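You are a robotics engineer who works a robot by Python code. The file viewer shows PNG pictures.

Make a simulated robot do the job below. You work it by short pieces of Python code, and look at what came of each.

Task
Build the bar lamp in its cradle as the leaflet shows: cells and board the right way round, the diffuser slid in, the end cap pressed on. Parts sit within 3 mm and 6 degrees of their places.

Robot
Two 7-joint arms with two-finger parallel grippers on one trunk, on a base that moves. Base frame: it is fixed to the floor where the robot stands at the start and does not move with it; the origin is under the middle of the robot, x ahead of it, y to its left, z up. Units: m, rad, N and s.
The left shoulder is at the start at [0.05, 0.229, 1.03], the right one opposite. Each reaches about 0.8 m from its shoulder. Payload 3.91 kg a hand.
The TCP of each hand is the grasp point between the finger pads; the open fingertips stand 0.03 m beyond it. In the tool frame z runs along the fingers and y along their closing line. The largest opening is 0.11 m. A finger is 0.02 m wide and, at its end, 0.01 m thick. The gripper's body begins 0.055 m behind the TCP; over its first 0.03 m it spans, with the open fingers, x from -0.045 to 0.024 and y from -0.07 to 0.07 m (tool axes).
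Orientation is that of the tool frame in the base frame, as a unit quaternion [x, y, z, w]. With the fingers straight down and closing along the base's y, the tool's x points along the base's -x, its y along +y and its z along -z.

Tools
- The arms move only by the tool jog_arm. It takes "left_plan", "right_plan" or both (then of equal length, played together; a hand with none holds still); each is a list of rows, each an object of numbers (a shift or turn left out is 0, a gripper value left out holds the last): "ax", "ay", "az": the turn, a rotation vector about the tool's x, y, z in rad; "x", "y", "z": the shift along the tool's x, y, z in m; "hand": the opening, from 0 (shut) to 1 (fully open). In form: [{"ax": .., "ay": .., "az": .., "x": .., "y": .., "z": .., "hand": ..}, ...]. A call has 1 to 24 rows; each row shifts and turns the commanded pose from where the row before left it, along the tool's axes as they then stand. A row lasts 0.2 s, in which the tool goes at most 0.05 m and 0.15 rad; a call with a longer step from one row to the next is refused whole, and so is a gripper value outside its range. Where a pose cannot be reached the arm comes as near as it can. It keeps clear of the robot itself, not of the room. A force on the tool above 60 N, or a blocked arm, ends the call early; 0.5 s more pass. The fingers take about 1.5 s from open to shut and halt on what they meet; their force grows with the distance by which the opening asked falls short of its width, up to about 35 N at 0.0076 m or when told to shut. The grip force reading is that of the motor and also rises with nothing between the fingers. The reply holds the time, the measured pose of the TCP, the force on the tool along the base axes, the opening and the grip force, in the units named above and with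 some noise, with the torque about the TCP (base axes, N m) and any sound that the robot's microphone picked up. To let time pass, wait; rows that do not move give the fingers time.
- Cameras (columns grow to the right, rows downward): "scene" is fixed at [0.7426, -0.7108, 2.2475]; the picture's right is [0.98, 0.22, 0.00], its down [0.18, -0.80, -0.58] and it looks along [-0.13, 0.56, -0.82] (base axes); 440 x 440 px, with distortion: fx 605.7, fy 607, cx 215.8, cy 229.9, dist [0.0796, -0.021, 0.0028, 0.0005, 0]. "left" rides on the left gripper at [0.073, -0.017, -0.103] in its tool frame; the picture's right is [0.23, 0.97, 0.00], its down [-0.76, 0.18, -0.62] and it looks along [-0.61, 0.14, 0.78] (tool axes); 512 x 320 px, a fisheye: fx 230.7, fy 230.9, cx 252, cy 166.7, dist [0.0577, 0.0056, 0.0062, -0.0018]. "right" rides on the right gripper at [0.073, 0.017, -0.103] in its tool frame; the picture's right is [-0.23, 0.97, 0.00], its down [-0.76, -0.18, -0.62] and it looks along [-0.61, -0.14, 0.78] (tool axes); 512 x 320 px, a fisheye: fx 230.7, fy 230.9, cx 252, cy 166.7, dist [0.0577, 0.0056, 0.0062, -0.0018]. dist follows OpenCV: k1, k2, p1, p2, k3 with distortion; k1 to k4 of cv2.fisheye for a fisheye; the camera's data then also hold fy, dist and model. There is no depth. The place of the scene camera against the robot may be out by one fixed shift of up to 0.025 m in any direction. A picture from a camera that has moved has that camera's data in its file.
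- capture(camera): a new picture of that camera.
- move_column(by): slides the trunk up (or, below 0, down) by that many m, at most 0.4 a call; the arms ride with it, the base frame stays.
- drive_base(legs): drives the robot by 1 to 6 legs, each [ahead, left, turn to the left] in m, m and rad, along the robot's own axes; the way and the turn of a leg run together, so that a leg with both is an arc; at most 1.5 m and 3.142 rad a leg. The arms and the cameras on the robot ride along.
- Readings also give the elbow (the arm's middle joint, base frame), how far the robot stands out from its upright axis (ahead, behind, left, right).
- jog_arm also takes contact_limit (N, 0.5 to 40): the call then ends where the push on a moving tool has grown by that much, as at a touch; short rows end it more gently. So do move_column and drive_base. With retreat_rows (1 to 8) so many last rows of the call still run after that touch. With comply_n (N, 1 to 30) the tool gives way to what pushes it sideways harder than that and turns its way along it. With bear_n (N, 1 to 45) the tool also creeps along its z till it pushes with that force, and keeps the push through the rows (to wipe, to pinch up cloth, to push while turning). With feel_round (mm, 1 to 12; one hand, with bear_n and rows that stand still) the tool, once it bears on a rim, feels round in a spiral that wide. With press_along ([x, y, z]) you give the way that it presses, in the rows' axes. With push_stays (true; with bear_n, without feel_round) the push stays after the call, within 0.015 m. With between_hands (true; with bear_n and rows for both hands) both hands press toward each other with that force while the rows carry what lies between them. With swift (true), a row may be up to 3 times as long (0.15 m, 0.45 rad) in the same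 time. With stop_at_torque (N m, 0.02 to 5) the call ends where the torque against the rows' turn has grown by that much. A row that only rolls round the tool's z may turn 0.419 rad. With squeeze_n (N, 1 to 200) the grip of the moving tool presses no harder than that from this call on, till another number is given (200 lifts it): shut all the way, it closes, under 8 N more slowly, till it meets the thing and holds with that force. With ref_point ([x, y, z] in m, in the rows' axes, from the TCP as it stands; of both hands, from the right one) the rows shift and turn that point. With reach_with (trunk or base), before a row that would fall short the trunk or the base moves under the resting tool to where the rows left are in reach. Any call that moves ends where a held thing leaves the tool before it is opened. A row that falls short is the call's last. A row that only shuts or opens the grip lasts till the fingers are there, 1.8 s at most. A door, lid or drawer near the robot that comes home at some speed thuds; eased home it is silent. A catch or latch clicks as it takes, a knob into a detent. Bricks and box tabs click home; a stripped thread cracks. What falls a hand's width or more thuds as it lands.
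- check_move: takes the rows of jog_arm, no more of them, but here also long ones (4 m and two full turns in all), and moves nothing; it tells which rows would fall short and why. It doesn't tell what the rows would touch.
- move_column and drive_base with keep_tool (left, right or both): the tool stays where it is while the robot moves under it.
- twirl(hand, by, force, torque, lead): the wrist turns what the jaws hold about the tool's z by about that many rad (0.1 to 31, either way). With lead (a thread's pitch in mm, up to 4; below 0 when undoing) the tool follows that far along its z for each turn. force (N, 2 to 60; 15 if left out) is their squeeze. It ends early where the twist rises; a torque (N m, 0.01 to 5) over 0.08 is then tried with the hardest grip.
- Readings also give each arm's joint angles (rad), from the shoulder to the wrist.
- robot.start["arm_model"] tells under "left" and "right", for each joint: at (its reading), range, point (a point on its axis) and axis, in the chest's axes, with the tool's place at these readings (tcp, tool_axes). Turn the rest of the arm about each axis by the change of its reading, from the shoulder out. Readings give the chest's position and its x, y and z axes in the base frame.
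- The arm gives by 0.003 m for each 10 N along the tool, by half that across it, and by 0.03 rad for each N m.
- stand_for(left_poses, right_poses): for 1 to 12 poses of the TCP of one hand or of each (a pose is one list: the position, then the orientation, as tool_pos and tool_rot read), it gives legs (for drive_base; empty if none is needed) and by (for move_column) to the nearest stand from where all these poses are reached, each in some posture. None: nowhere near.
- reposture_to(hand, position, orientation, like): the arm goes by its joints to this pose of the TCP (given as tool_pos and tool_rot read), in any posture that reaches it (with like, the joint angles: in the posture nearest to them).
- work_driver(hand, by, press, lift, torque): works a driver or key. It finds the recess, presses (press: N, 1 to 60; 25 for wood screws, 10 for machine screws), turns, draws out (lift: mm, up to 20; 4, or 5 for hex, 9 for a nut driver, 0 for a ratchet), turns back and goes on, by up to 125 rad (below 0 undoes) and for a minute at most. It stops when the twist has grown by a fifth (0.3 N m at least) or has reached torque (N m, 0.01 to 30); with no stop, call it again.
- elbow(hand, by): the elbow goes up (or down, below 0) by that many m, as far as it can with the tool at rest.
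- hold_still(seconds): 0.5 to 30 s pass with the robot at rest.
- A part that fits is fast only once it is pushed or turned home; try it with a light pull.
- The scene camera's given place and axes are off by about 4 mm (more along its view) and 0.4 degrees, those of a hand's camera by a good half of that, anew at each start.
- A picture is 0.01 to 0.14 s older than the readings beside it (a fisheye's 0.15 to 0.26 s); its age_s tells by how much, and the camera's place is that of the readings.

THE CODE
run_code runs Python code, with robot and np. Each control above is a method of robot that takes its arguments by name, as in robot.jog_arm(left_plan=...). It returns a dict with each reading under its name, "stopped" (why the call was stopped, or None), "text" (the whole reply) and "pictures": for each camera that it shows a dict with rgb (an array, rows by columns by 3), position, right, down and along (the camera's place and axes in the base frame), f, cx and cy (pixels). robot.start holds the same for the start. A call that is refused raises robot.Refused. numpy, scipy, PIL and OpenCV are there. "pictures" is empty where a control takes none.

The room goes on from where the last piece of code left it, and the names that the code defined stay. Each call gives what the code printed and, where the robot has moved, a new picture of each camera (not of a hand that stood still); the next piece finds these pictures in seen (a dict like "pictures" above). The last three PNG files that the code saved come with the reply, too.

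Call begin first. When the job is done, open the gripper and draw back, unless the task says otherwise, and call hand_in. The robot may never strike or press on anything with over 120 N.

Request:
begin()

```text
The code runs in /workdir/runs/start0.
time_s: 0.0
left_tool_pos: [0.4525, 0.1456, 0.9417]
left_tool_rot: [-0.001, 1.0, 0.001, 0.001]
left_wrist_force: [0.2, 0.3, 1.0]
left_wrist_torque: [0.01, -0.01, 0.0]
left_finger_gap: 0.1102
left_gripper_force: 0.0
left_joint angles: [1.443, 0.572, -1.072, 1.735, 1.529, -2.011, 1.126]
left_elbow: [0.318, 0.3817, 1.0083]
right_tool_pos: [0.3918, -0.1426, 0.9455]
right_tool_rot: [0.001, 1.0, 0.001, 0.0]
right_wrist_force: [0.2, -0.3, -0.6]
right_wrist_torque: [0.01, 0.03, -0.02]
right_finger_gap: 0.1102
right_gripper_force: 0.0
right_joint angles: [1.491, 0.665, -1.119, 1.984, -1.463, 1.962, -1.817]
right_elbow: [0.3057, -0.405, 1.0197]
trunk travel left (down, up): [-0.25, 0.253]
robot x, y, heading: [-0.0009, -0.0042, 0.0]
stands out: [0.499, 0.295, 0.453, 0.475]
chest position: [-0.0001, -0.0004, 1.0293]
chest axes: [[1.0, 0.0, 0.0], [0.0, 1.0, 0.0], [0.0, 0.0, 1.0]]
at 0 s; pictures: scene, right, left
```

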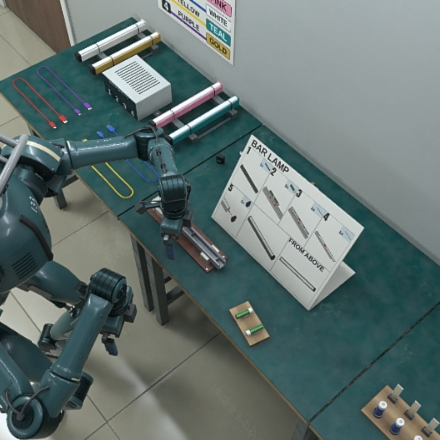

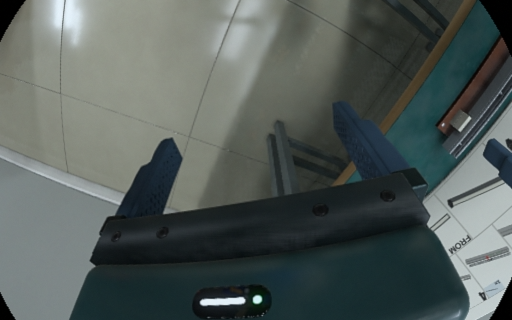

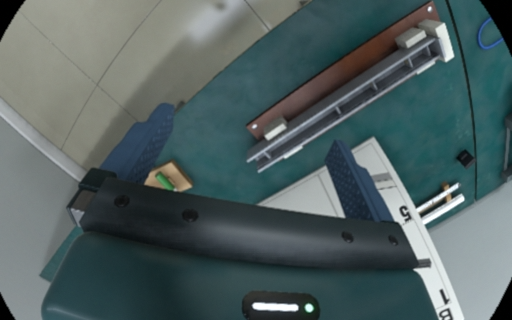

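```python
import cv2, json
from PIL import Image
print(robot.start.keys())
for k,v in robot.start.items():
    if k not in('pictures','text'): print(k,v)
for c,p in robot.start['pictures'].items():
    print(c,{k:v for k,v in p.items() if k!='rgb'})
def save(im,name,s=1,box=None):
    im=np.asarray(im)
    if box: im=im[box[1]:box[3],box[0]:box[2]]
    im=cv2.resize(im,None,fx=s,fy=s,interpolation=cv2.INTER_CUBIC)
    Image.fromarray(im).save(name)
P=robot.start['pictures']
save(P['scene']['rgb'],'a.png',4,(120,100,380,360))
save(P['left']['rgb'],'b.png',2.5)
```

```text
dict_keys(['stopped', 'text', 'time_s', 'left_tool_pos', 'left_tool_rot', 'left_wrist_force', 'left_wrist_torque', 'left_finger_gap', 'left_gripper_force', 'left_joint angles', 'left_elbow', 'right_tool_pos', 'right_tool_rot', 'right_wrist_force', 'right_wrist_torque', 'right_finger_gap', 'right_gripper_force', 'right_joint angles', 'right_elbow', 'trunk travel left (down, up)', 'robot x, y, heading', 'stands out', 'chest position', 'chest axes', 'pictures', 'arm_model'])
stopped None
time_s 0.0
left_tool_pos [0.4525, 0.1456, 0.9417]
left_tool_rot [-0.001, 1.0, 0.001, 0.001]
left_wrist_force [0.2, 0.3, 1.0]
left_wrist_torque [0.01, -0.01, 0.0]
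left_finger_gap 0.1102
left_gripper_force 0.0
left_joint angles [1.443, 0.572, -1.072, 1.735, 1.529, -2.011, 1.126]
left_elbow [0.318, 0.3817, 1.0083]
right_tool_pos [0.3918, -0.1426, 0.9455]
right_tool_rot [0.001, 1.0, 0.001, 0.0]
right_wrist_force [0.2, -0.3, -0.6]
right_wrist_torque [0.01, 0.03, -0.02]
right_finger_gap 0.1102
right_gripper_force 0.0
right_joint angles [1.491, 0.665, -1.119, 1.984, -1.463, 1.962, -1.817]
right_elbow [0.3057, -0.405, 1.0197]
trunk travel left (down, up) [-0.25, 0.253]
robot x, y, heading [-0.0009, -0.0042, 0.0]
stands out [0.499, 0.295, 0.453, 0.475]
chest position [-0.0001, -0.0004, 1.0293]
chest axes [[1.0, 0.0, 0.0], [0.0, 1.0, 0.0], [0.0, 0.0, 1.0]]
arm_model {'left': {'at': [1.44286, 0.57299, -1.0725, 1.73556, 1.52891, -2.0101, 1.12609], 'range': [[-1.15192, 2.96706], [-0.40143, 2.56563], [-2.56563, 2.56563], [0.03491, 2.51327], [-2.86234, 2.86234], [-2.00713, 2.00713], [-3.00197, 3.00197]], 'point': [[0.05, 0.1646, 0.0], [0.05, 0.229, 0.0], [0.1275, 0.2794, -0.01], [0.319, 0.3823, -0.025], [0.3746, 0.3121, 0.0151], [0.454, 0.1455, 0.1018], [0.454, 0.1455, 0.0468]], 'axis': [[0.0, -1.0, 0.0], [0.1276, 0.0, 0.9918], [-0.8334, -0.5421, 0.1073], [0.1448, -0.4016, -0.9043], [-0.3894, 0.817, -0.4252], [-0.9027, -0.4302, 0.0001], [0.0001, 0.0, 1.0]], 'slides': [False, False, False, False, False, False, False], 'tcp': [0.454, 0.1455, -0.0882], 'tool_axes': [[-1.0, 0.0, 0.0001], [0.0, 1.0, 0.0], [-0.0001, 0.0, -1.0]]}, 'right': {'at': [1.49086, 0.66532, -1.11945, 1.98374, -1.46241, 1.96227, -1.81619], 'range': [[-1.15192, 2.96706], [-0.40143, 2.56563], [-2.56563, 2.56563], [0.03491, 2.51327], [-2.86234, 2.86234], [-2.00713, 2.00713], [-3.00197, 3.00197]], 'point': [[0.05, -0.1646, 0.0], [0.05, -0.229, 0.0], [0.1229, -0.2864, -0.0058], [0.3049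, -0.4062, -0.0117], [0.3455, -0.3258, 0.0271], [0.3913, -0.143, 0.1052], [0.3913, -0.1429, 0.0502]], 'axis': [[0.0, -1.0, 0.0], [-0.0799, 0.0, -0.9968], [0.7842, -0.6173, -0.0629], [-0.1965, -0.3432, 0.9185], [0.2244, 0.8961, 0.3829], [-0.9701, 0.2426, 0.0008], [-0.0004, 0.0016, -1.0]], 'slides': [False, False, False, False, False, False, False], 'tcp': [0.3912, -0.1427, -0.0848], 'tool_axes': [[-1.0, -0.0003, 0.0004], [-0.0003, 1.0, 0.0016], [-0.0004, 0.0016, -1.0]]}}
scene {'position': array([ 0.7426, -0.7108,  2.2475]), 'right': array([0.9755, 0.2199, 0.    ]), 'down': array([ 0.1796, -0.7968, -0.577 ]), 'along': array([-0.1269,  0.5628, -0.8168]), 'f': 605.7, 'cx': 215.8, 'cy': 229.9, 'fy': 607.0, 'dist': array([ 0.0796, -0.021 ,  0.0028,  0.0005,  0.    ]), 'model': 'radial', 'age_s': 0.021}
right {'position': array([ 0.3185, -0.1248,  1.0468]), 'right': array([0.2283, 0.9736, 0.0017]), 'down': array([ 0.7612, -0.1796,  0.6232]), 'along': array([ 0.607 , -0.1411, -0.782 ]), 'f': 230.7, 'cx': 252.0, 'cy': 166.7, 'fy': 230.9, 'dist': array([ 0.0577,  0.0056,  0.0062, -0.0018]), 'model': 'fisheye', 'age_s': 0.171}
left {'position': array([0.3815, 0.1269, 1.0426]), 'right': array([-2.274e-01,  9.738e-01,  6.000e-04]), 'down': array([0.7619, 0.1775, 0.623 ]), 'along': array([ 0.6065,  0.1422, -0.7822]), 'f': 230.7, 'cx': 252.0, 'cy': 166.7, 'fy': 230.9, 'dist': array([ 0.0577,  0.0056,  0.0062, -0.0018]), 'model': 'fisheye', 'age_s': 0.22}
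at 0 s; pictures: a.png, b.png
```

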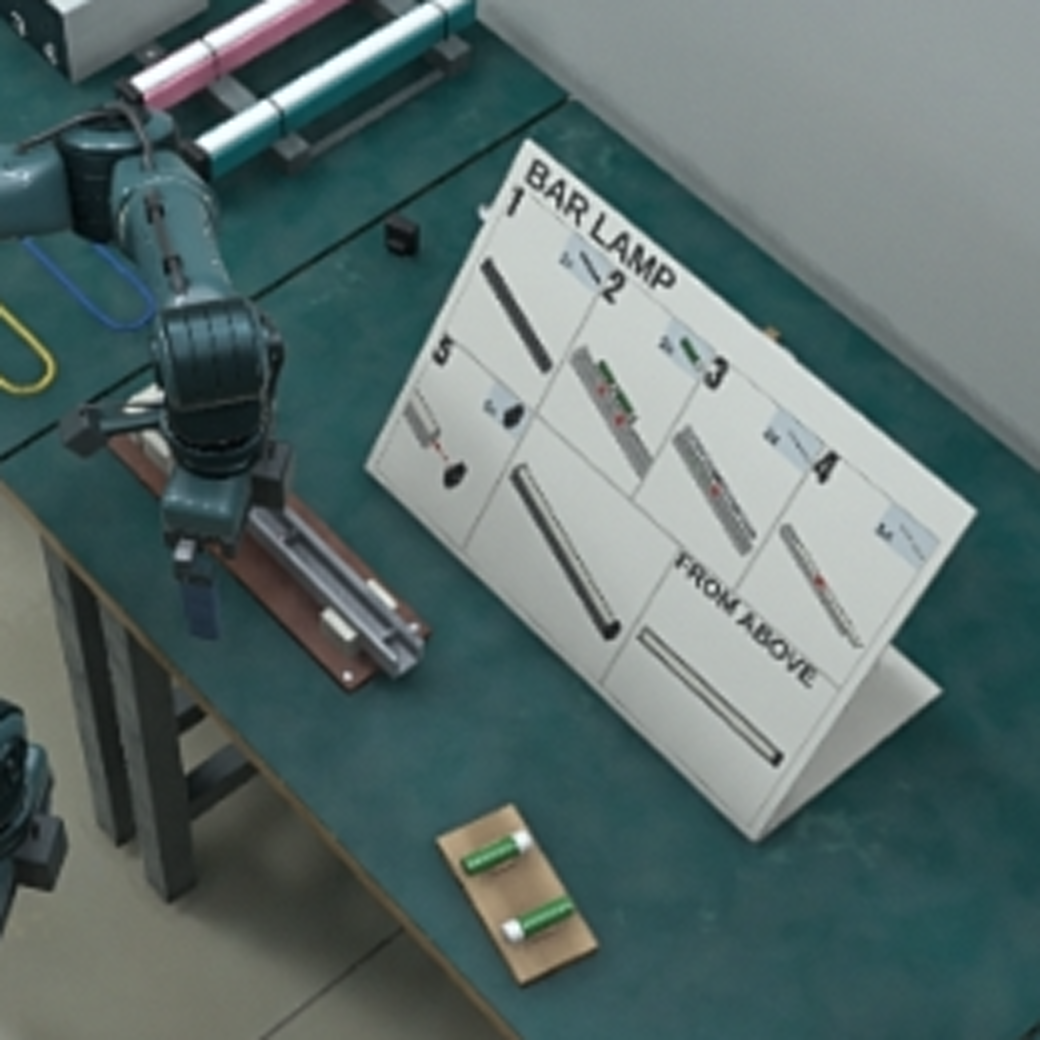

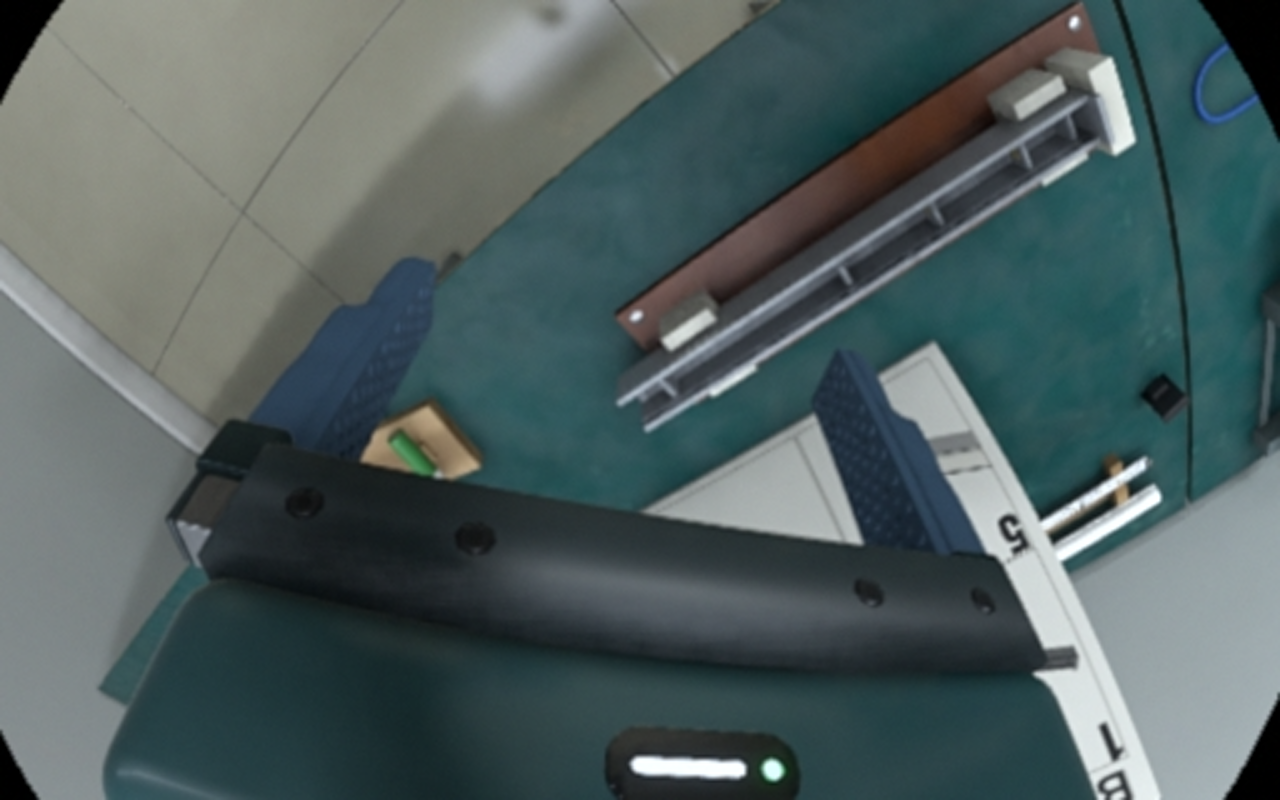

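```python
from scipy.spatial.transform import Rotation as Rot
np.set_printoptions(precision=4,suppress=True)
def camR(p):
    R=np.stack([p['right'],p['down'],p['along']],1).astype(float)
    u,s,vt=np.linalg.svd(R); return u@vt
def Kof(p): return np.array([[p['f'],0,p['cx']],[0,p['fy'],p['cy']],[0,0,1.]])
def ray(p,uv):
    uv=np.array(uv,float).reshape(-1,1,2)
    if p['model']=='fisheye':
        x=(uv[:,0,0]-p['cx'])/p['f']; y=(uv[:,0,1]-p['cy'])/p['fy']
        rd=np.hypot(x,y); th=rd.copy(); k=p['dist']
        for i in range(30):
            th=rd/(1+k[0]*th**2+k[1]*th**4+k[2]*th**6+k[3]*th**8)
        s=np.sin(th)/np.maximum(rd,1e-9)
        d=np.stack([x*s,y*s,np.cos(th)],1)
    else:
        n=cv2.undistortPoints(uv,Kof(p),np.array(p['dist'],float))[:,0]
        d=np.c_[n,np.ones(len(n))]; d/=np.linalg.norm(d,axis=1)[:,None]
    d=d@camR(p).T
    return d[0] if len(d)==1 else d
def proj(p,X):
    X=np.array(X,float); sh=X.shape[:-1]; X=X.reshape(-1,3)
    c=(X-p['position'])@camR(p)
    if p['model']=='fisheye':
        r=np.hypot(c[:,0],c[:,1]); th=np.arctan2(r,c[:,2]); k=p['dist']
        rd=th*(1+k[0]*th**2+k[1]*th**4+k[2]*th**6+k[3]*th**8)
        s=rd/np.maximum(r,1e-12)
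        uv=np.stack([p['cx']+p['f']*c[:,0]*s,p['cy']+p['fy']*c[:,1]*s],1)
    else:
        k=p['dist']; x=c[:,0]/c[:,2]; y=c[:,1]/c[:,2]; r2=x*x+y*y
        g=1+k[0]*r2+k[1]*r2**2+k[4]*r2**3
        xd=x*g+2*k[2]*x*y+k[3]*(r2+2*x*x); yd=y*g+k[2]*(r2+2*y*y)+2*k[3]*x*y
        uv=np.stack([p['cx']+p['f']*xd,p['cy']+p['fy']*yd],1)
    return uv.reshape(sh+(2,))
def onz(p,uv,z):
    d=ray(p,uv); o=np.array(p['position'])
    if d.ndim==1: return o+d*(z-o[2])/d[2]
    return o+d*((z-o[2])/d[:,2])[:,None]
def tri(*obs):
    A=np.zeros((3,3)); b=np.zeros(3)
    for p,uv in obs:
        d=ray(p,uv); M=np.eye(3)-np.outer(d,d); A+=M; b+=M@p['position']
    X=np.linalg.solve(A,b)
    return X,[np.round(proj(p,X)-np.array(uv),1) for p,uv in obs]
S0=P['scene'];L0=P['left'];R0=P['right']
sc=lambda u,v:(120+(u+.5)/4-.5,100+(v+.5)/4-.5)
lc=lambda u,v:((u+.5)/2.5-.5,(v+.5)/2.5-.5)
for n,a,b in [('screw',(347,677),(636,317)),('cap',(402,236),(1165,397)),('leaf corner',(366,467),(934,343)),('tray corner',(511,802),(482,462)),('tray corner2',(437,838),(432,401)),('base corner',(350,690),(615,314))]:
    print(n,*tri((S0,sc(*a)),(L0,lc(*b))))
```

```text
screw [0.5187 0.1617 0.7824] [array([ 0.1, -0.1]), array([-0.1, -0.2])]
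cap [0.4734 0.5707 0.7778] [array([1.6, 2.5]), array([ 5. , -0.4])]
leaf corner [0.4919 0.3344 0.7853] [array([-0.2,  2.1]), array([4. , 1.9])]
tray corner [0.6492 0.0917 0.7741] [array([-0.5,  0.6]), array([0.8, 0.9])]
tray corner2 [0.606  0.0561 0.7724] [array([-0.1,  0. ]), array([0.1, 0.1])]
base corner [0.5221 0.1523 0.7792] [array([-0.3,  0.3]), array([0.5, 0.7])]
at 0 s; pictures: none, as the robot has not moved
```

```python
def ortho(p,z,x0,x1,y0,y1,res,grid=0.1,name=None):
    # picture up = +x, picture left = +y
    xs=np.arange(x1,x0,-res); ys=np.arange(y1,y0,-res)
    X,Y=np.meshgrid(xs,ys,indexing='ij')
    uv=proj(p,np.stack([X,Y,np.full_like(X,z)],-1)).astype(np.float32)
    im=cv2.remap(np.ascontiguousarray(p['rgb']),uv[...,0],uv[...,1],cv2.INTER_CUBIC)
    if grid:
        for g in np.arange(np.ceil(x0/grid)*grid,x1,grid):
            r=int((x1-g)/res); cv2.line(im,(0,r),(im.shape[1],r),(255,255,0),1); cv2.putText(im,'%.2f'%g,(0,r-2),0,0.4,(255,0,0),1)
        for g in np.arange(np.ceil(y0/grid)*grid,y1,grid):
            c=int((y1-g)/res); cv2.line(im,(c,0),(c,im.shape[0]),(255,255,0),1); cv2.putText(im,'%.2f'%g,(c+2,12),0,0.4,(255,0,0),1)
    if name: Image.fromarray(im).save(name)
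    return im
ortho(S0,0.77,-0.3,1.3,-0.7,1.2,0.0016,name='a.png')
ortho(L0,0.775,0.1,0.9,-0.1,0.8,0.001,name='b.png');
```

```text
at 0 s; pictures: a.png, b.png
```

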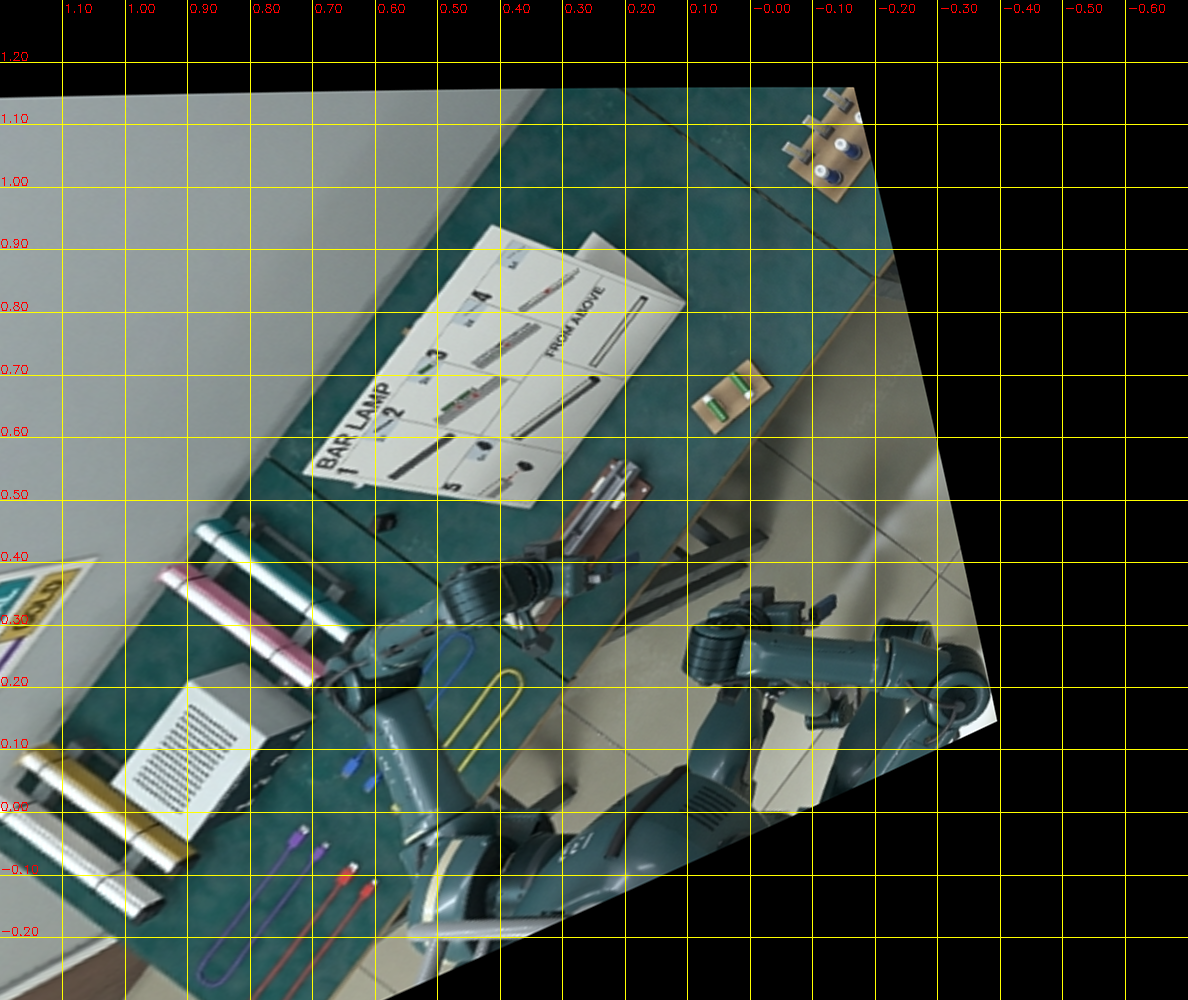

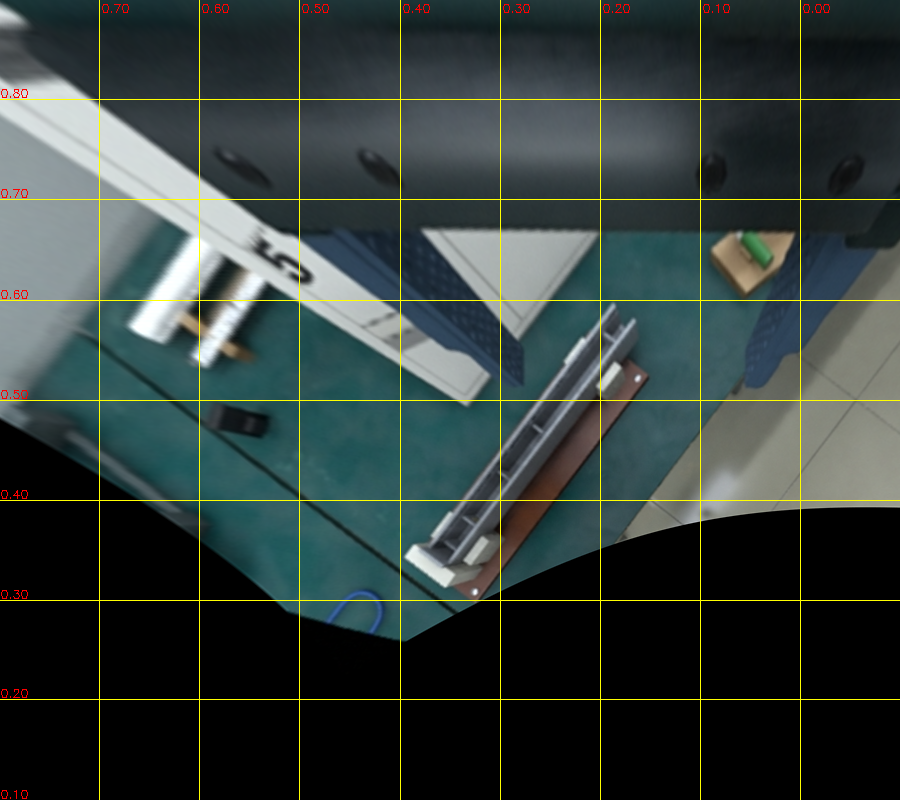

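```python
import time
r=robot.capture(camera='left'); print(r.keys()); print(r['text'])
for i in range(4):
    r=robot.capture(camera='left'); p=r['pictures']['left']; print(p['position'],p['along'],r.get('left_tool_pos'),r.get('left_tool_rot'))
for i in range(4):
    r=robot.hold_still(seconds=0.5); print(r['left_tool_pos'],r['left_tool_rot'],r['robot x, y, heading'],r['left_joint angles'],r['chest position'],r['left_wrist_force'])
save(S0['rgb'],'a.png',4,(0,180,240,440))
```

```text
dict_keys(['stopped', 'text', 'taken', 'pictures'])
taken
[0.3815 0.1269 1.0426] [ 0.6065  0.1422 -0.7822] None None
[0.3815 0.1269 1.0426] [ 0.6065  0.1422 -0.7822] None None
[0.3815 0.1269 1.0426] [ 0.6065  0.1422 -0.7822] None None
[0.3815 0.1269 1.0426] [ 0.6065  0.1422 -0.7822] None None
[0.4525, 0.1456, 0.9417] [-0.001, 1.0, 0.001, 0.001] [-0.0009, -0.0042, 0.0] [1.443, 0.572, -1.072, 1.735, 1.529, -2.011, 1.126] [-0.0001, -0.0004, 1.0293] [-0.3, -0.2, 0.0]
[0.4525, 0.1456, 0.9417] [-0.001, 1.0, 0.001, 0.001] [-0.0009, -0.0042, 0.0] [1.443, 0.572, -1.072, 1.735, 1.529, -2.011, 1.126] [-0.0001, -0.0004, 1.0293] [-0.2, 0.3, 0.1]
[0.4525, 0.1456, 0.9417] [-0.001, 1.0, 0.001, 0.001] [-0.0009, -0.0042, 0.0] [1.443, 0.572, -1.072, 1.735, 1.529, -2.011, 1.126] [-0.0001, -0.0004, 1.0293] [-0.2, 0.0, -0.1]
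[0.4525, 0.1456, 0.9417] [-0.001, 1.0, 0.001, 0.001] [-0.0009, -0.0042, 0.0] [1.443, 0.572, -1.072, 1.735, 1.529, -2.011, 1.126] [-0.0001, -0.0004, 1.0293] [0.5, -0.3, 0.1]
at 2 s; pictures: scene, a.png
```

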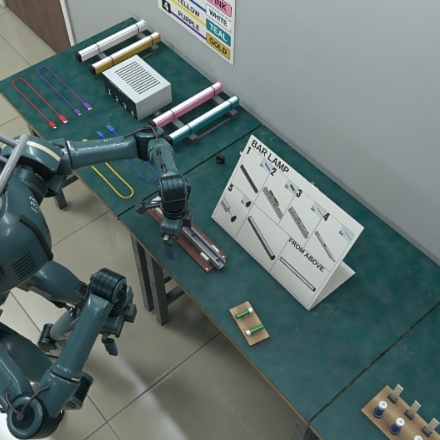

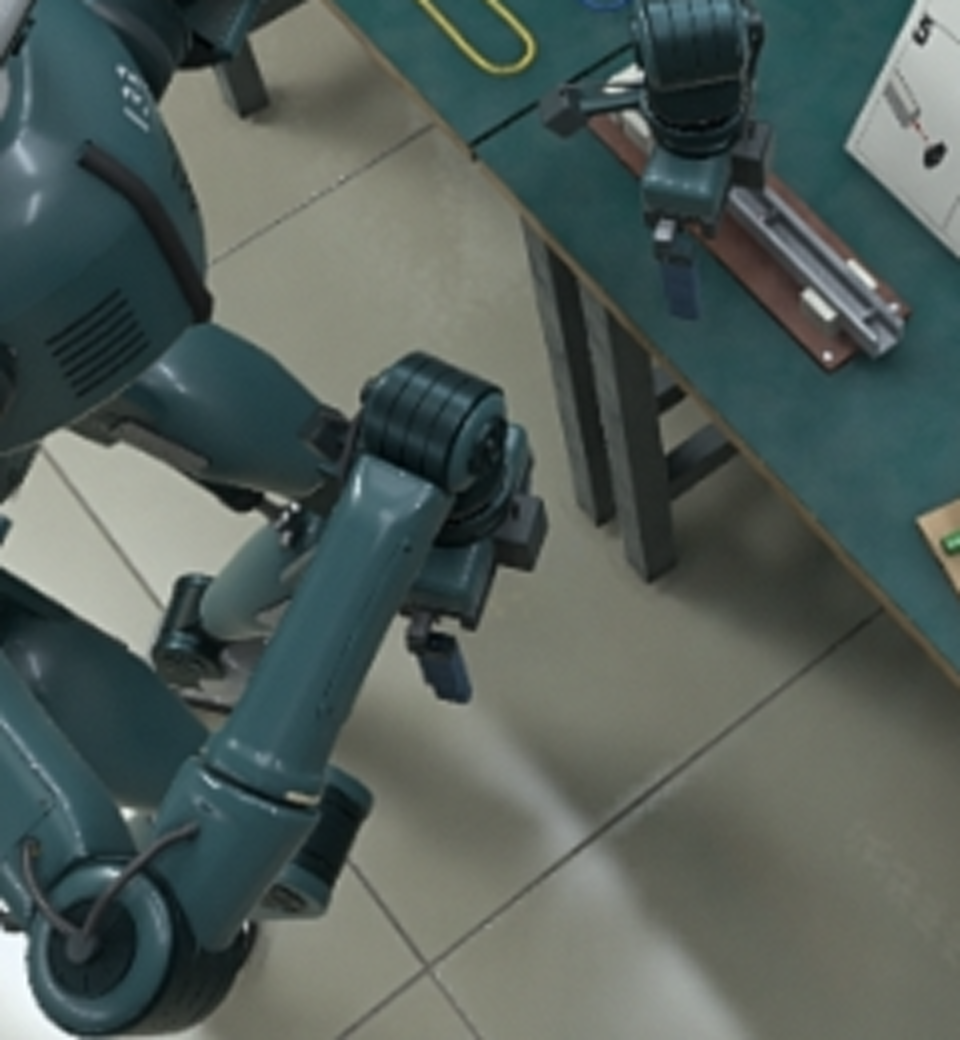

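```python
e=onz(S0,[(118.5,218),(307,420),(0.5,86)],0.77); print(e)
d=e[1]-e[0]; print(np.degrees(np.arctan2(d[1],d[0])))
TH=np.radians(53.2)
def setTH(th):
    global TH,U,V,RT
    TH=th; U=np.array([np.cos(TH),np.sin(TH),0]); V=np.array([-np.sin(TH),np.cos(TH),0]); RT=np.stack([U,V,[0,0,1]],1)
setTH(TH)
T=lambda X: np.array(X)@RT      # base -> table
B=lambda x: np.array(x)@RT.T    # table -> base
print(T(e))
print('legs',T(onz(S0,[(150,310),(163,324),(63,208)],0)))
for z in (0.3,0.4,0.5): print('knee',z,onz(S0,[(85,290),(55,380)],z))
print('wheel/foot',onz(S0,[(45,340),(85,385),(75,405)],0.05))
print(T([[.4734,.5707,.78],[.4919,.3344,.785],[.5187,.1617,.78],[.606,.056,.77]]))
ST=dict(robot.start)
def upd(r):
    for k,v in r.items():
        if k not in('pictures',): ST[k]=v
    return r
def pose(h): return np.array(ST[h+'_tool_pos']),Rot.from_quat(ST[h+'_tool_rot'])
def rows_between(p0,R0,p1,R1,step=0.04,rstep=0.12,hand=None,n=None):
    dp=p1-p0; rv=(R0.inv()*R1).as_rotvec()
    if n is None: n=max(1,int(np.ceil(max(np.linalg.norm(dp)/step,np.linalg.norm(rv)/rstep))))
    rows=[];R=R0
    for i in range(n):
        s=R.inv().apply(dp/n); a=rv/n
        row=dict(x=float(s[0]),y=float(s[1]),z=float(s[2]),ax=float(a[0]),ay=float(a[1]),az=float(a[2]))
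        if hand is not None: row['hand']=hand
        rows.append(row); R=R*Rot.from_rotvec(a)
    return rows
def show(h):
    p,R=pose(h); M=RT.T@R.as_matrix()
    print(h,'T',T(p),'z',M[:,2].round(3),'y',M[:,1].round(3),'gap',ST[h+'_finger_gap'],'gf',ST[h+'_gripper_force'],'F',T(ST[h+'_wrist_force']).round(1),'q',ST[h+'_joint angles'],'elb',T(ST[h+'_elbow']).round(3))
```

```text
[[ 0.2164  0.2857  0.77  ]
 [ 0.8523 -0.1927  0.77  ]
 [-0.3673  0.7479  0.77  ]]
-36.95272118309178
[[ 0.3584 -0.0021  0.77  ]
 [ 0.3562 -0.7979  0.77  ]
 [ 0.3788  0.7421  0.77  ]]
legs [[ 0.436   0.0558  0.    ]
 [ 0.438  -0.0298  0.    ]
 [ 0.4484  0.7423  0.    ]]
knee 0.3 [[ 0.0316  0.2638  0.3   ]
 [ 0.0527 -0.0795  0.3   ]]
knee 0.4 [[ 0.0681  0.2138  0.4   ]
 [ 0.0881 -0.1119  0.4   ]]
knee 0.5 [[ 0.1046  0.1637  0.5   ]
 [ 0.1236 -0.1443  0.5   ]]
wheel/foot [[-0.1344  0.145   0.05  ]
 [ 0.0801  0.0069  0.05  ]
 [ 0.0707 -0.0716  0.05  ]]
[[ 0.7406 -0.0372  0.78  ]
 [ 0.5624 -0.1936  0.785 ]
 [ 0.4402 -0.3185  0.78  ]
 [ 0.4078 -0.4517  0.77  ]]
at 2 s; pictures: none, as the robot has not moved
```

```python
r=upd(robot.move_column(by=0.15)); print(r['text'])
r=upd(robot.drive_base(legs=[[0,0,float(TH)]])); print(r['text'])
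show('left');show('right')
```

```text
time_s: 4.4
left_tool_pos: [0.4535, 0.1465, 1.0907]
left_tool_rot: [-0.001, 1.0, 0.001, 0.001]
left_wrist_force: [-0.7, 0.3, 0.9]
left_wrist_torque: [-0.02, 0.03, -0.01]
left_finger_gap: 0.1102
left_gripper_force: 0.1
left_joint angles: [1.445, 0.571, -1.072, 1.731, 1.531, -2.014, 1.126]
left_elbow: [0.3201, 0.381, 1.1558]
right_tool_pos: [0.3919, -0.1426, 1.0939]
right_tool_rot: [0.001, 1.0, 0.001, -0.001]
right_wrist_force: [0.1, 1.0, 0.0]
right_wrist_torque: [0.02, -0.01, 0.0]
right_finger_gap: 0.1102
right_gripper_force: 0.1
right_joint angles: [1.492, 0.663, -1.117, 1.981, -1.461, 1.965, -1.817]
right_elbow: [0.3073, -0.4053, 1.168]
trunk travel left (down, up): [-0.4, 0.103]
robot x, y, heading: [-0.0009, -0.0042, 0.0]
stands out: [0.5, 0.295, 0.453, 0.474]
chest position: [-0.0005, 0.0013, 1.1786]
chest axes: [[1.0, 0.0, 0.0], [0.0, 1.0, 0.0], [0.0, 0.0, 1.0]]
time_s: 7.2
left_tool_pos: [0.1571, 0.4504, 1.0914]
left_tool_rot: [-0.448, 0.894, 0.0, 0.0]
left_wrist_force: [0.3, -0.8, -0.2]
left_wrist_torque: [-0.01, -0.01, 0.0]
left_finger_gap: 0.1102
left_gripper_force: 0.1
left_joint angles: [1.447, 0.571, -1.07, 1.731, 1.531, -2.014, 1.126]
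left_elbow: [-0.1134, 0.4848, 1.1546]
right_tool_pos: [0.3489, 0.2279, 1.0951]
right_tool_rot: [-0.448, 0.894, 0.001, -0.002]
right_wrist_force: [0.1, 0.3, -0.9]
right_wrist_torque: [0.01, -0.01, 0.0]
right_finger_gap: 0.1102
right_gripper_force: 0.0
right_joint angles: [1.494, 0.663, -1.117, 1.981, -1.459, 1.965, -1.817]
right_elbow: [0.5074, -0.0007, 1.1684]
trunk travel left (down, up): [-0.398, 0.105]
robot x, y, heading: [-0.0009, -0.0007, 0.929]
stands out: [0.5, 0.295, 0.453, 0.474]
chest position: [-0.0004, 0.0012, 1.1786]
chest axes: [[0.5997, 0.8002, 0.0], [-0.8002, 0.5997, 0.0002], [0.0002, -0.0001, 1.0]]
left T [0.4548 0.144  1.0914] z [ 0.  0. -1.] y [-0.001  1.     0.   ] gap 0.1102 gf 0.1 F [-0.5 -0.7 -0.2] q [1.447, 0.571, -1.07, 1.731, 1.531, -2.014, 1.126] elb [0.32  0.381 1.155]
right T [ 0.3915 -0.1429  1.0951] z [-0.003  0.004 -1.   ] y [-0.001  1.     0.004] gap 0.1102 gf 0.0 F [ 0.3  0.1 -0.9] q [1.494, 0.663, -1.117, 1.981, -1.459, 1.965, -1.817] elb [ 0.303 -0.407  1.168]
at 7 s; pictures: scene, right, left
```

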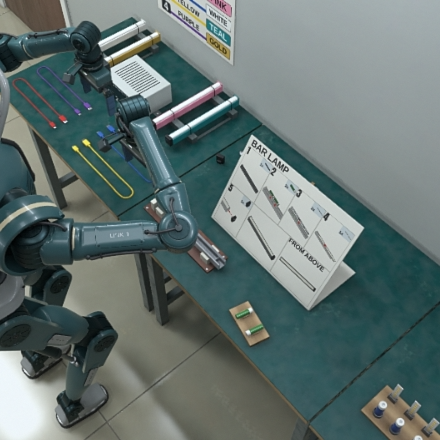

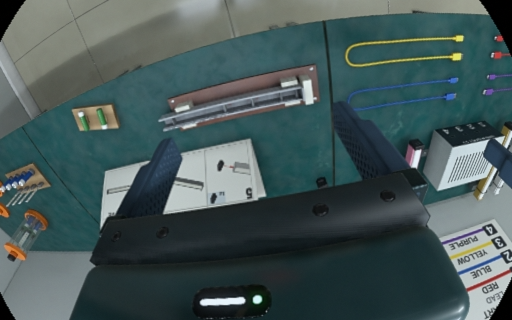

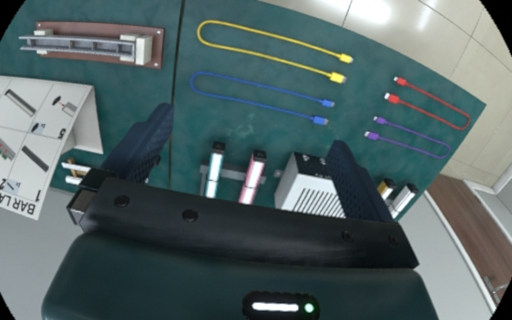

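```python
S1,L1,R1=seen['scene'],seen['left'],seen['right']
save(L1['rgb'],'a.png',5,(0,0,200,240))
save(R1['rgb'],'b.png',4,(60,50,350,240))
```

```text
at 7 s; pictures: a.png, b.png
```

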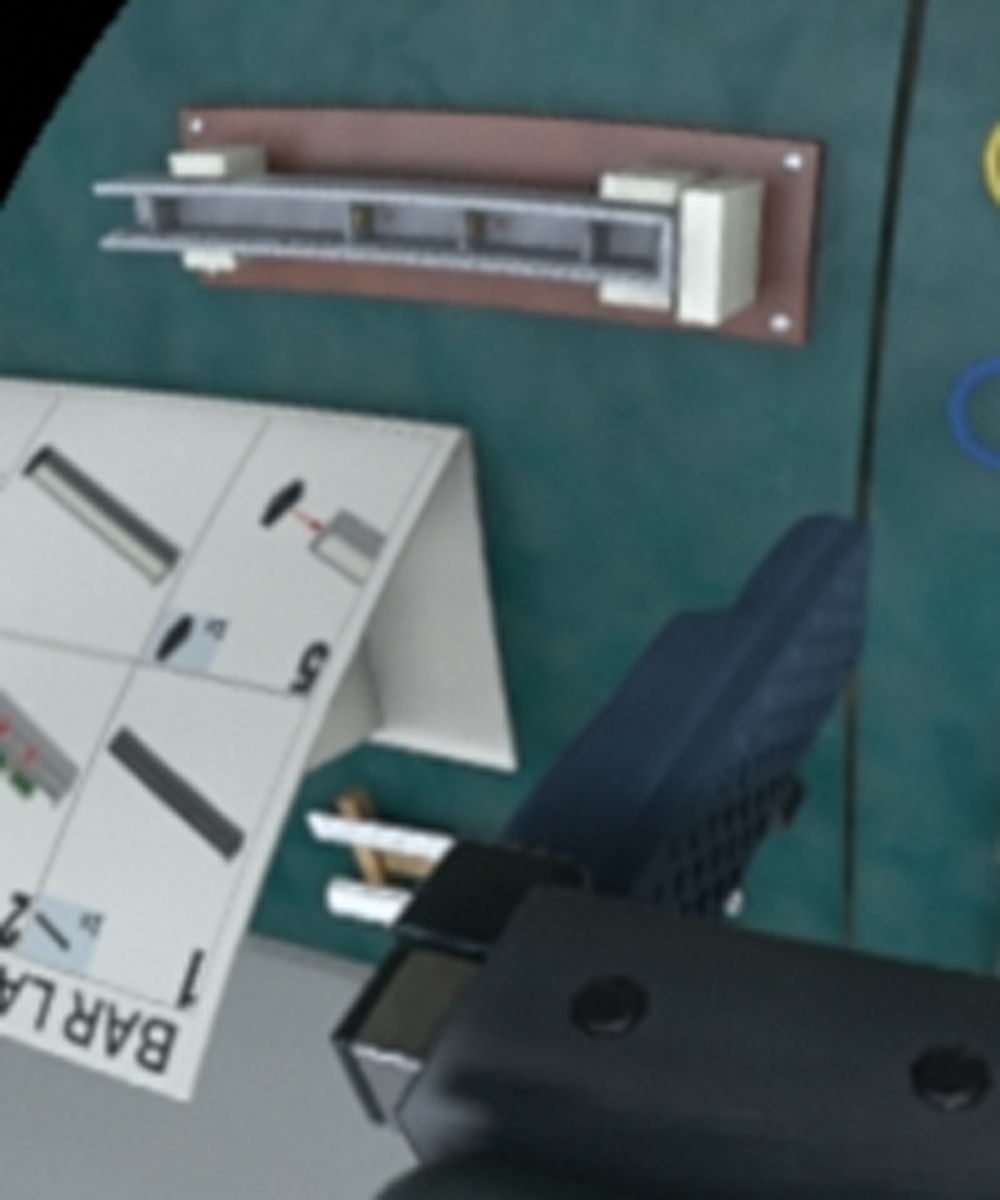

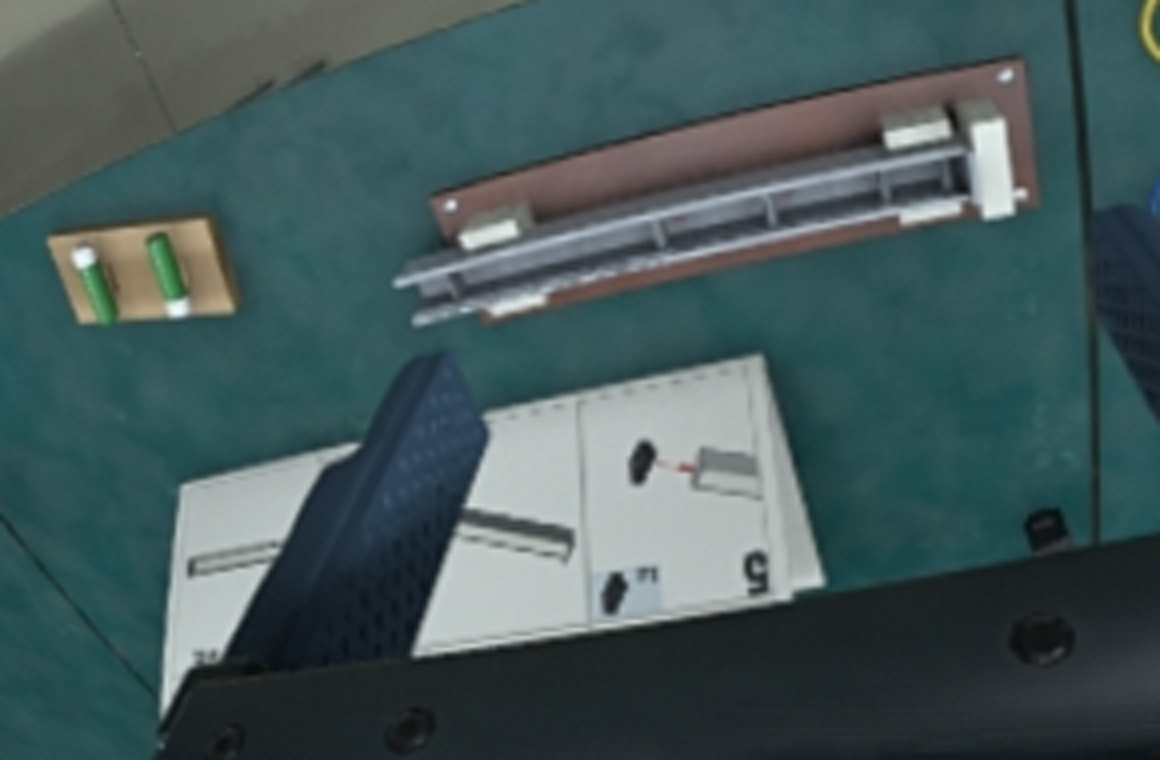

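```python
def cz(s,x0=0,y0=0): return lambda u,v:(x0+(u+.5)/s-.5,y0+(v+.5)/s-.5)
l1=cz(5); r1=cz(4,60,50)
def tt(n,*obs):
    X,e=tri(*obs); print(n,T(X),e); return X
tt('topleft',(S0,sc(528,139)),(L1,l1(190,1101)))
tt('botleft',(S0,sc(366,467)),(L1,l1(465,430)),(R1,r1(761,355)))
tt('botleft',(L0,lc(934,343)),(L1,l1(465,430)),(R1,r1(761,355)))
tt('rearleft',(L1,l1(517,770)),(R1,r1(825,586)))
tt('botright',(S0,sc(754,840)),(R1,r1(181,486)))
tt('screw R',(L0,lc(636,317)),(L1,l1(196,124)),(R1,r1(450,205)))
tt('screw L',(L0,lc(1074,22)),(L1,l1(793,160)),(R1,r1(1006,75)))
tt('wall near end',(L0,lc(619,404)),(L1,l1(96,189)),(R1,r1(395,284)))
tt('wall far end',(L0,lc(646,430)),(L1,l1(101,244)),(R1,r1(413,322)))
def RTool(z,x):
    z=np.array(z,float);z/=np.linalg.norm(z);x=np.array(x,float);x-=z*(x@z);x/=np.linalg.norm(x)
    return Rot.from_matrix(RT@np.stack([x,np.cross(z,x),z],1))
def Rdown(yaw=0,tilt=0,roll=0):
    # fingers down; tilt: fingers lean toward tool -x (forward at yaw 0); yaw about the vertical (deg)
    return Rot.from_euler('z',yaw,degrees=True)*RTool((0,0,-1),(-1,0,0))*Rot.from_euler('y',-tilt,degrees=True)*Rot.from_euler('x',roll,degrees=True)
print(RT.T@Rdown(0,40).as_matrix())
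def chk(h,pT,R,**k):
    p0,R0=pose(h); rows=rows_between(p0,R0,B(pT),R,step=0.1,rstep=0.3)
    r=robot.check_move(**{h+'_plan':rows}); print(r['text']); return r
chk('right',(0.52,-0.33,1.03),Rdown(0,35))
```

```text
topleft [ 0.7235 -0.1798  1.0184] [array([-0.3,  1.1]), array([0.3, 1.8])]
botleft [ 0.5753 -0.1826  0.7669] [array([0.7, 1.3]), array([-2.4, -0.2]), array([ 3.8, -0.3])]
botleft [ 0.5864 -0.1928  0.7466] [array([-0.7, -1.2]), array([-0.7,  0.8]), array([ 0.5, -0. ])]
rearleft [ 0.7816 -0.1947  0.7419] [array([-0.2,  0.5]), array([ 0. , -0.5])]
botright [ 0.5713 -0.5923  0.7728] [array([ 0., -0.]), array([-0. , -0.1])]
screw R [ 0.4532 -0.3305  0.7477] [array([-0.9, -0.9]), array([-0.7,  1.2]), array([ 0.6, -0.7])]
screw L [ 0.4544 -0.0368  0.7494] [array([-1.6, -0.8]), array([-0.9,  0.4]), array([1.3, 0.2])]
wall near end [ 0.4741 -0.3604  0.7842] [array([-0.8, -0.9]), array([-0.8,  1.3]), array([ 0.6, -0.8])]
wall far end [ 0.4971 -0.3596  0.7866] [array([-0.7, -0.8]), array([-0.7,  1. ]), array([ 0.5, -0.5])]
[[-0.766  -0.      0.6428]
 [-0.      1.      0.    ]
 [-0.6428  0.     -0.766 ]]
every row is in reach
at 7 s; pictures: scene
```

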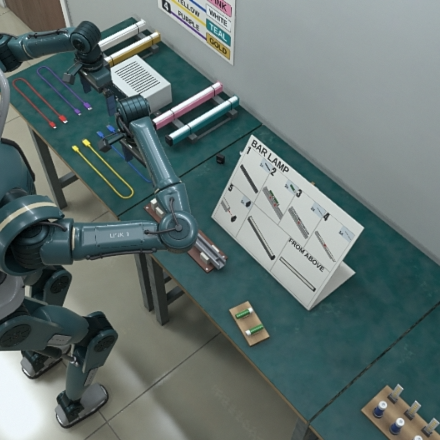

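```python
def jog(h,rows,**k):
    r=upd(robot.jog_arm(**{h+'_plan':rows},**k))
    if r['stopped']: print('STOPPED',r['stopped'])
    ex=[l for l in r['text'].split('\n') if not any(l.startswith(s) for s in ('time_s','left_','right_','trunk travel','robot x','stands out','chest'))]
    if ex: print(ex)
    return r
def goto(h,pT,R=None,step=0.04,rstep=0.12,hand=None,**k):
    p0,R0=pose(h)
    if R is None: R=R0
    rows=rows_between(p0,R0,B(pT),R,step,rstep,hand)
    for i in range(0,len(rows),24):
        r=jog(h,rows[i:i+24],**k)
        if r['stopped']: break
    p,Rm=pose(h)
    print(' err mm',((T(p)-pT)*1000).round(1),'deg',np.degrees(T((Rm*R.inv()).as_rotvec())).round(2))
    return r
def snap(h):
    time.sleep(0.35)
    return robot.capture(camera=h)['pictures'][h]
def planeview(p,o,ex,ey,w,h,res,name=None):
    # o: centre (table frame), ex: picture right, ey: picture down
    a=np.arange(-w/2,w/2,res); b=np.arange(-h/2,h/2,res)
    A,Bb=np.meshgrid(a,b)
    X=np.array(o)+A[...,None]*np.array(ex)+Bb[...,None]*np.array(ey)
    uv=proj(p,B(X)).astype(np.float32)
    im=cv2.remap(np.ascontiguousarray(p['rgb']),uv[...,0],uv[...,1],cv2.INTER_CUBIC)
    if name: Image.fromarray(im).save(name)
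    return im
goto('right',np.array((0.52,-0.36,1.04)),Rdown(0,35)); show('right')
p=snap('right')
LN=np.array([-0.5,0,-0.866]); LO=np.array([0.658,-0.39,0.872])
planeview(p,LO,(0,-1,0),LN,0.44,0.33,0.0004,'a.png');
```

```text
["right joints allow a turn about the tool's z of: [5.585, -0.524]"]
 err mm [ 0.1 -1.1  0.4] deg [-0.35 -0.23  0.03]
right T [ 0.5201 -0.3611  1.0404] z [ 0.577 -0.005 -0.817] y [-0.001  1.    -0.006] gap 0.1102 gf 0.1 F [-0.3 -0.1  0.1] q [1.333, 1.271, -1.232, 1.915, -1.974, 1.206, -2.466] elb [ 0.156 -0.519  1.156]
at 9 s; pictures: scene, right, a.png
```

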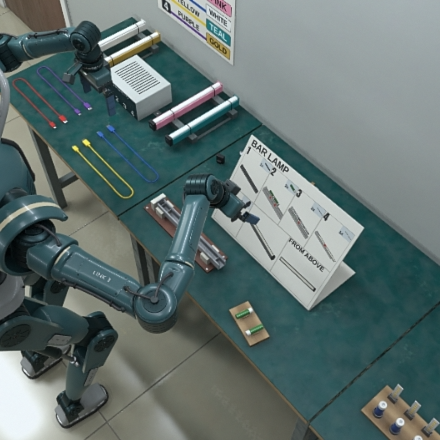

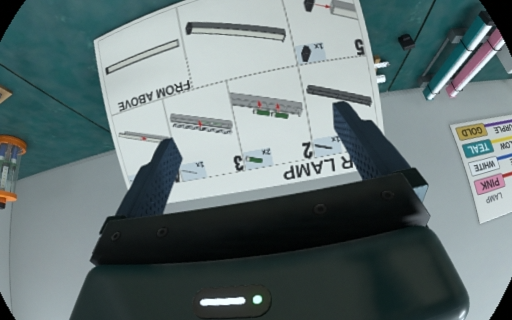

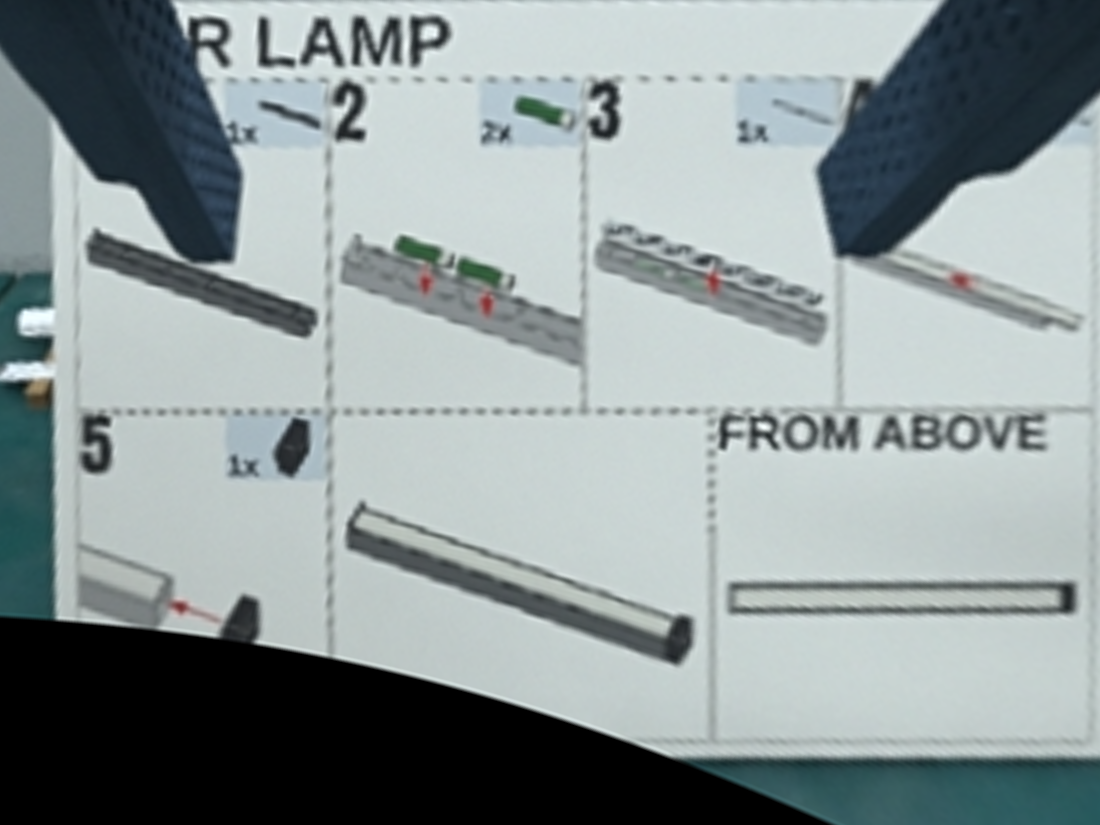

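```python
CAMP={'left':np.array([0.073,-0.017,-0.103]),'right':np.array([0.073,0.017,-0.103])}
def lookpos(h,target,R,dist,ang=20):
    # TCP (table frame) that puts target on the tool's mid-plane, ang deg from tool z toward -x, at dist from the camera
    a=np.radians(ang); t=np.array([0.073-dist*np.sin(a),0,-0.103+dist*np.cos(a)])
    return np.array(target)-T(R.apply(t))
NL=np.array([0.866,0,-0.5])
pics={}
R=Rdown(0,48)
for nm,v in (('p2',-0.354),('p3',-0.455)):
    tg=np.array([0.6845,v,0.918]); pt=lookpos('right',tg,R,0.18,18)
    tip=pt+T(R.apply([0,0,0.03])); print(pt,'clear',(tg-tip)@NL)
    goto('right',pt,R); p=snap('right'); pics[nm]=p
    planeview(p,tg+np.array([0.01,0,0.017]),(0,-1,0),LN,0.15,0.14,0.00015,nm+'.png')
show('right')
```

```text
[ 0.6455 -0.354   0.9765] clear 0.03374233123958182
["right joints allow a turn about the tool's z of: [6.283, -0.698]"]
 err mm [-0.8 -0.4 -0.8] deg [ 0.37  0.19 -0.02]
[ 0.6455 -0.455   0.9765] clear 0.03374233123958182
["right joints allow a turn about the tool's z of: [6.283, -0.175]"]
 err mm [-0.1  1.5  0.8] deg [ 0.05 -0.11  0.07]
right T [ 0.6453 -0.4535  0.9773] z [ 0.744  0.001 -0.668] y [-0.001  1.     0.001] gap 0.1102 gf 0.0 F [ 0.1 -0.1 -0.4] q [1.201, 1.072, -1.25, 1.288, -1.957, 0.695, -2.843] elb [ 0.205 -0.492  1.125]
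at 11 s; pictures: scene, right, p2.png, p3.png
```

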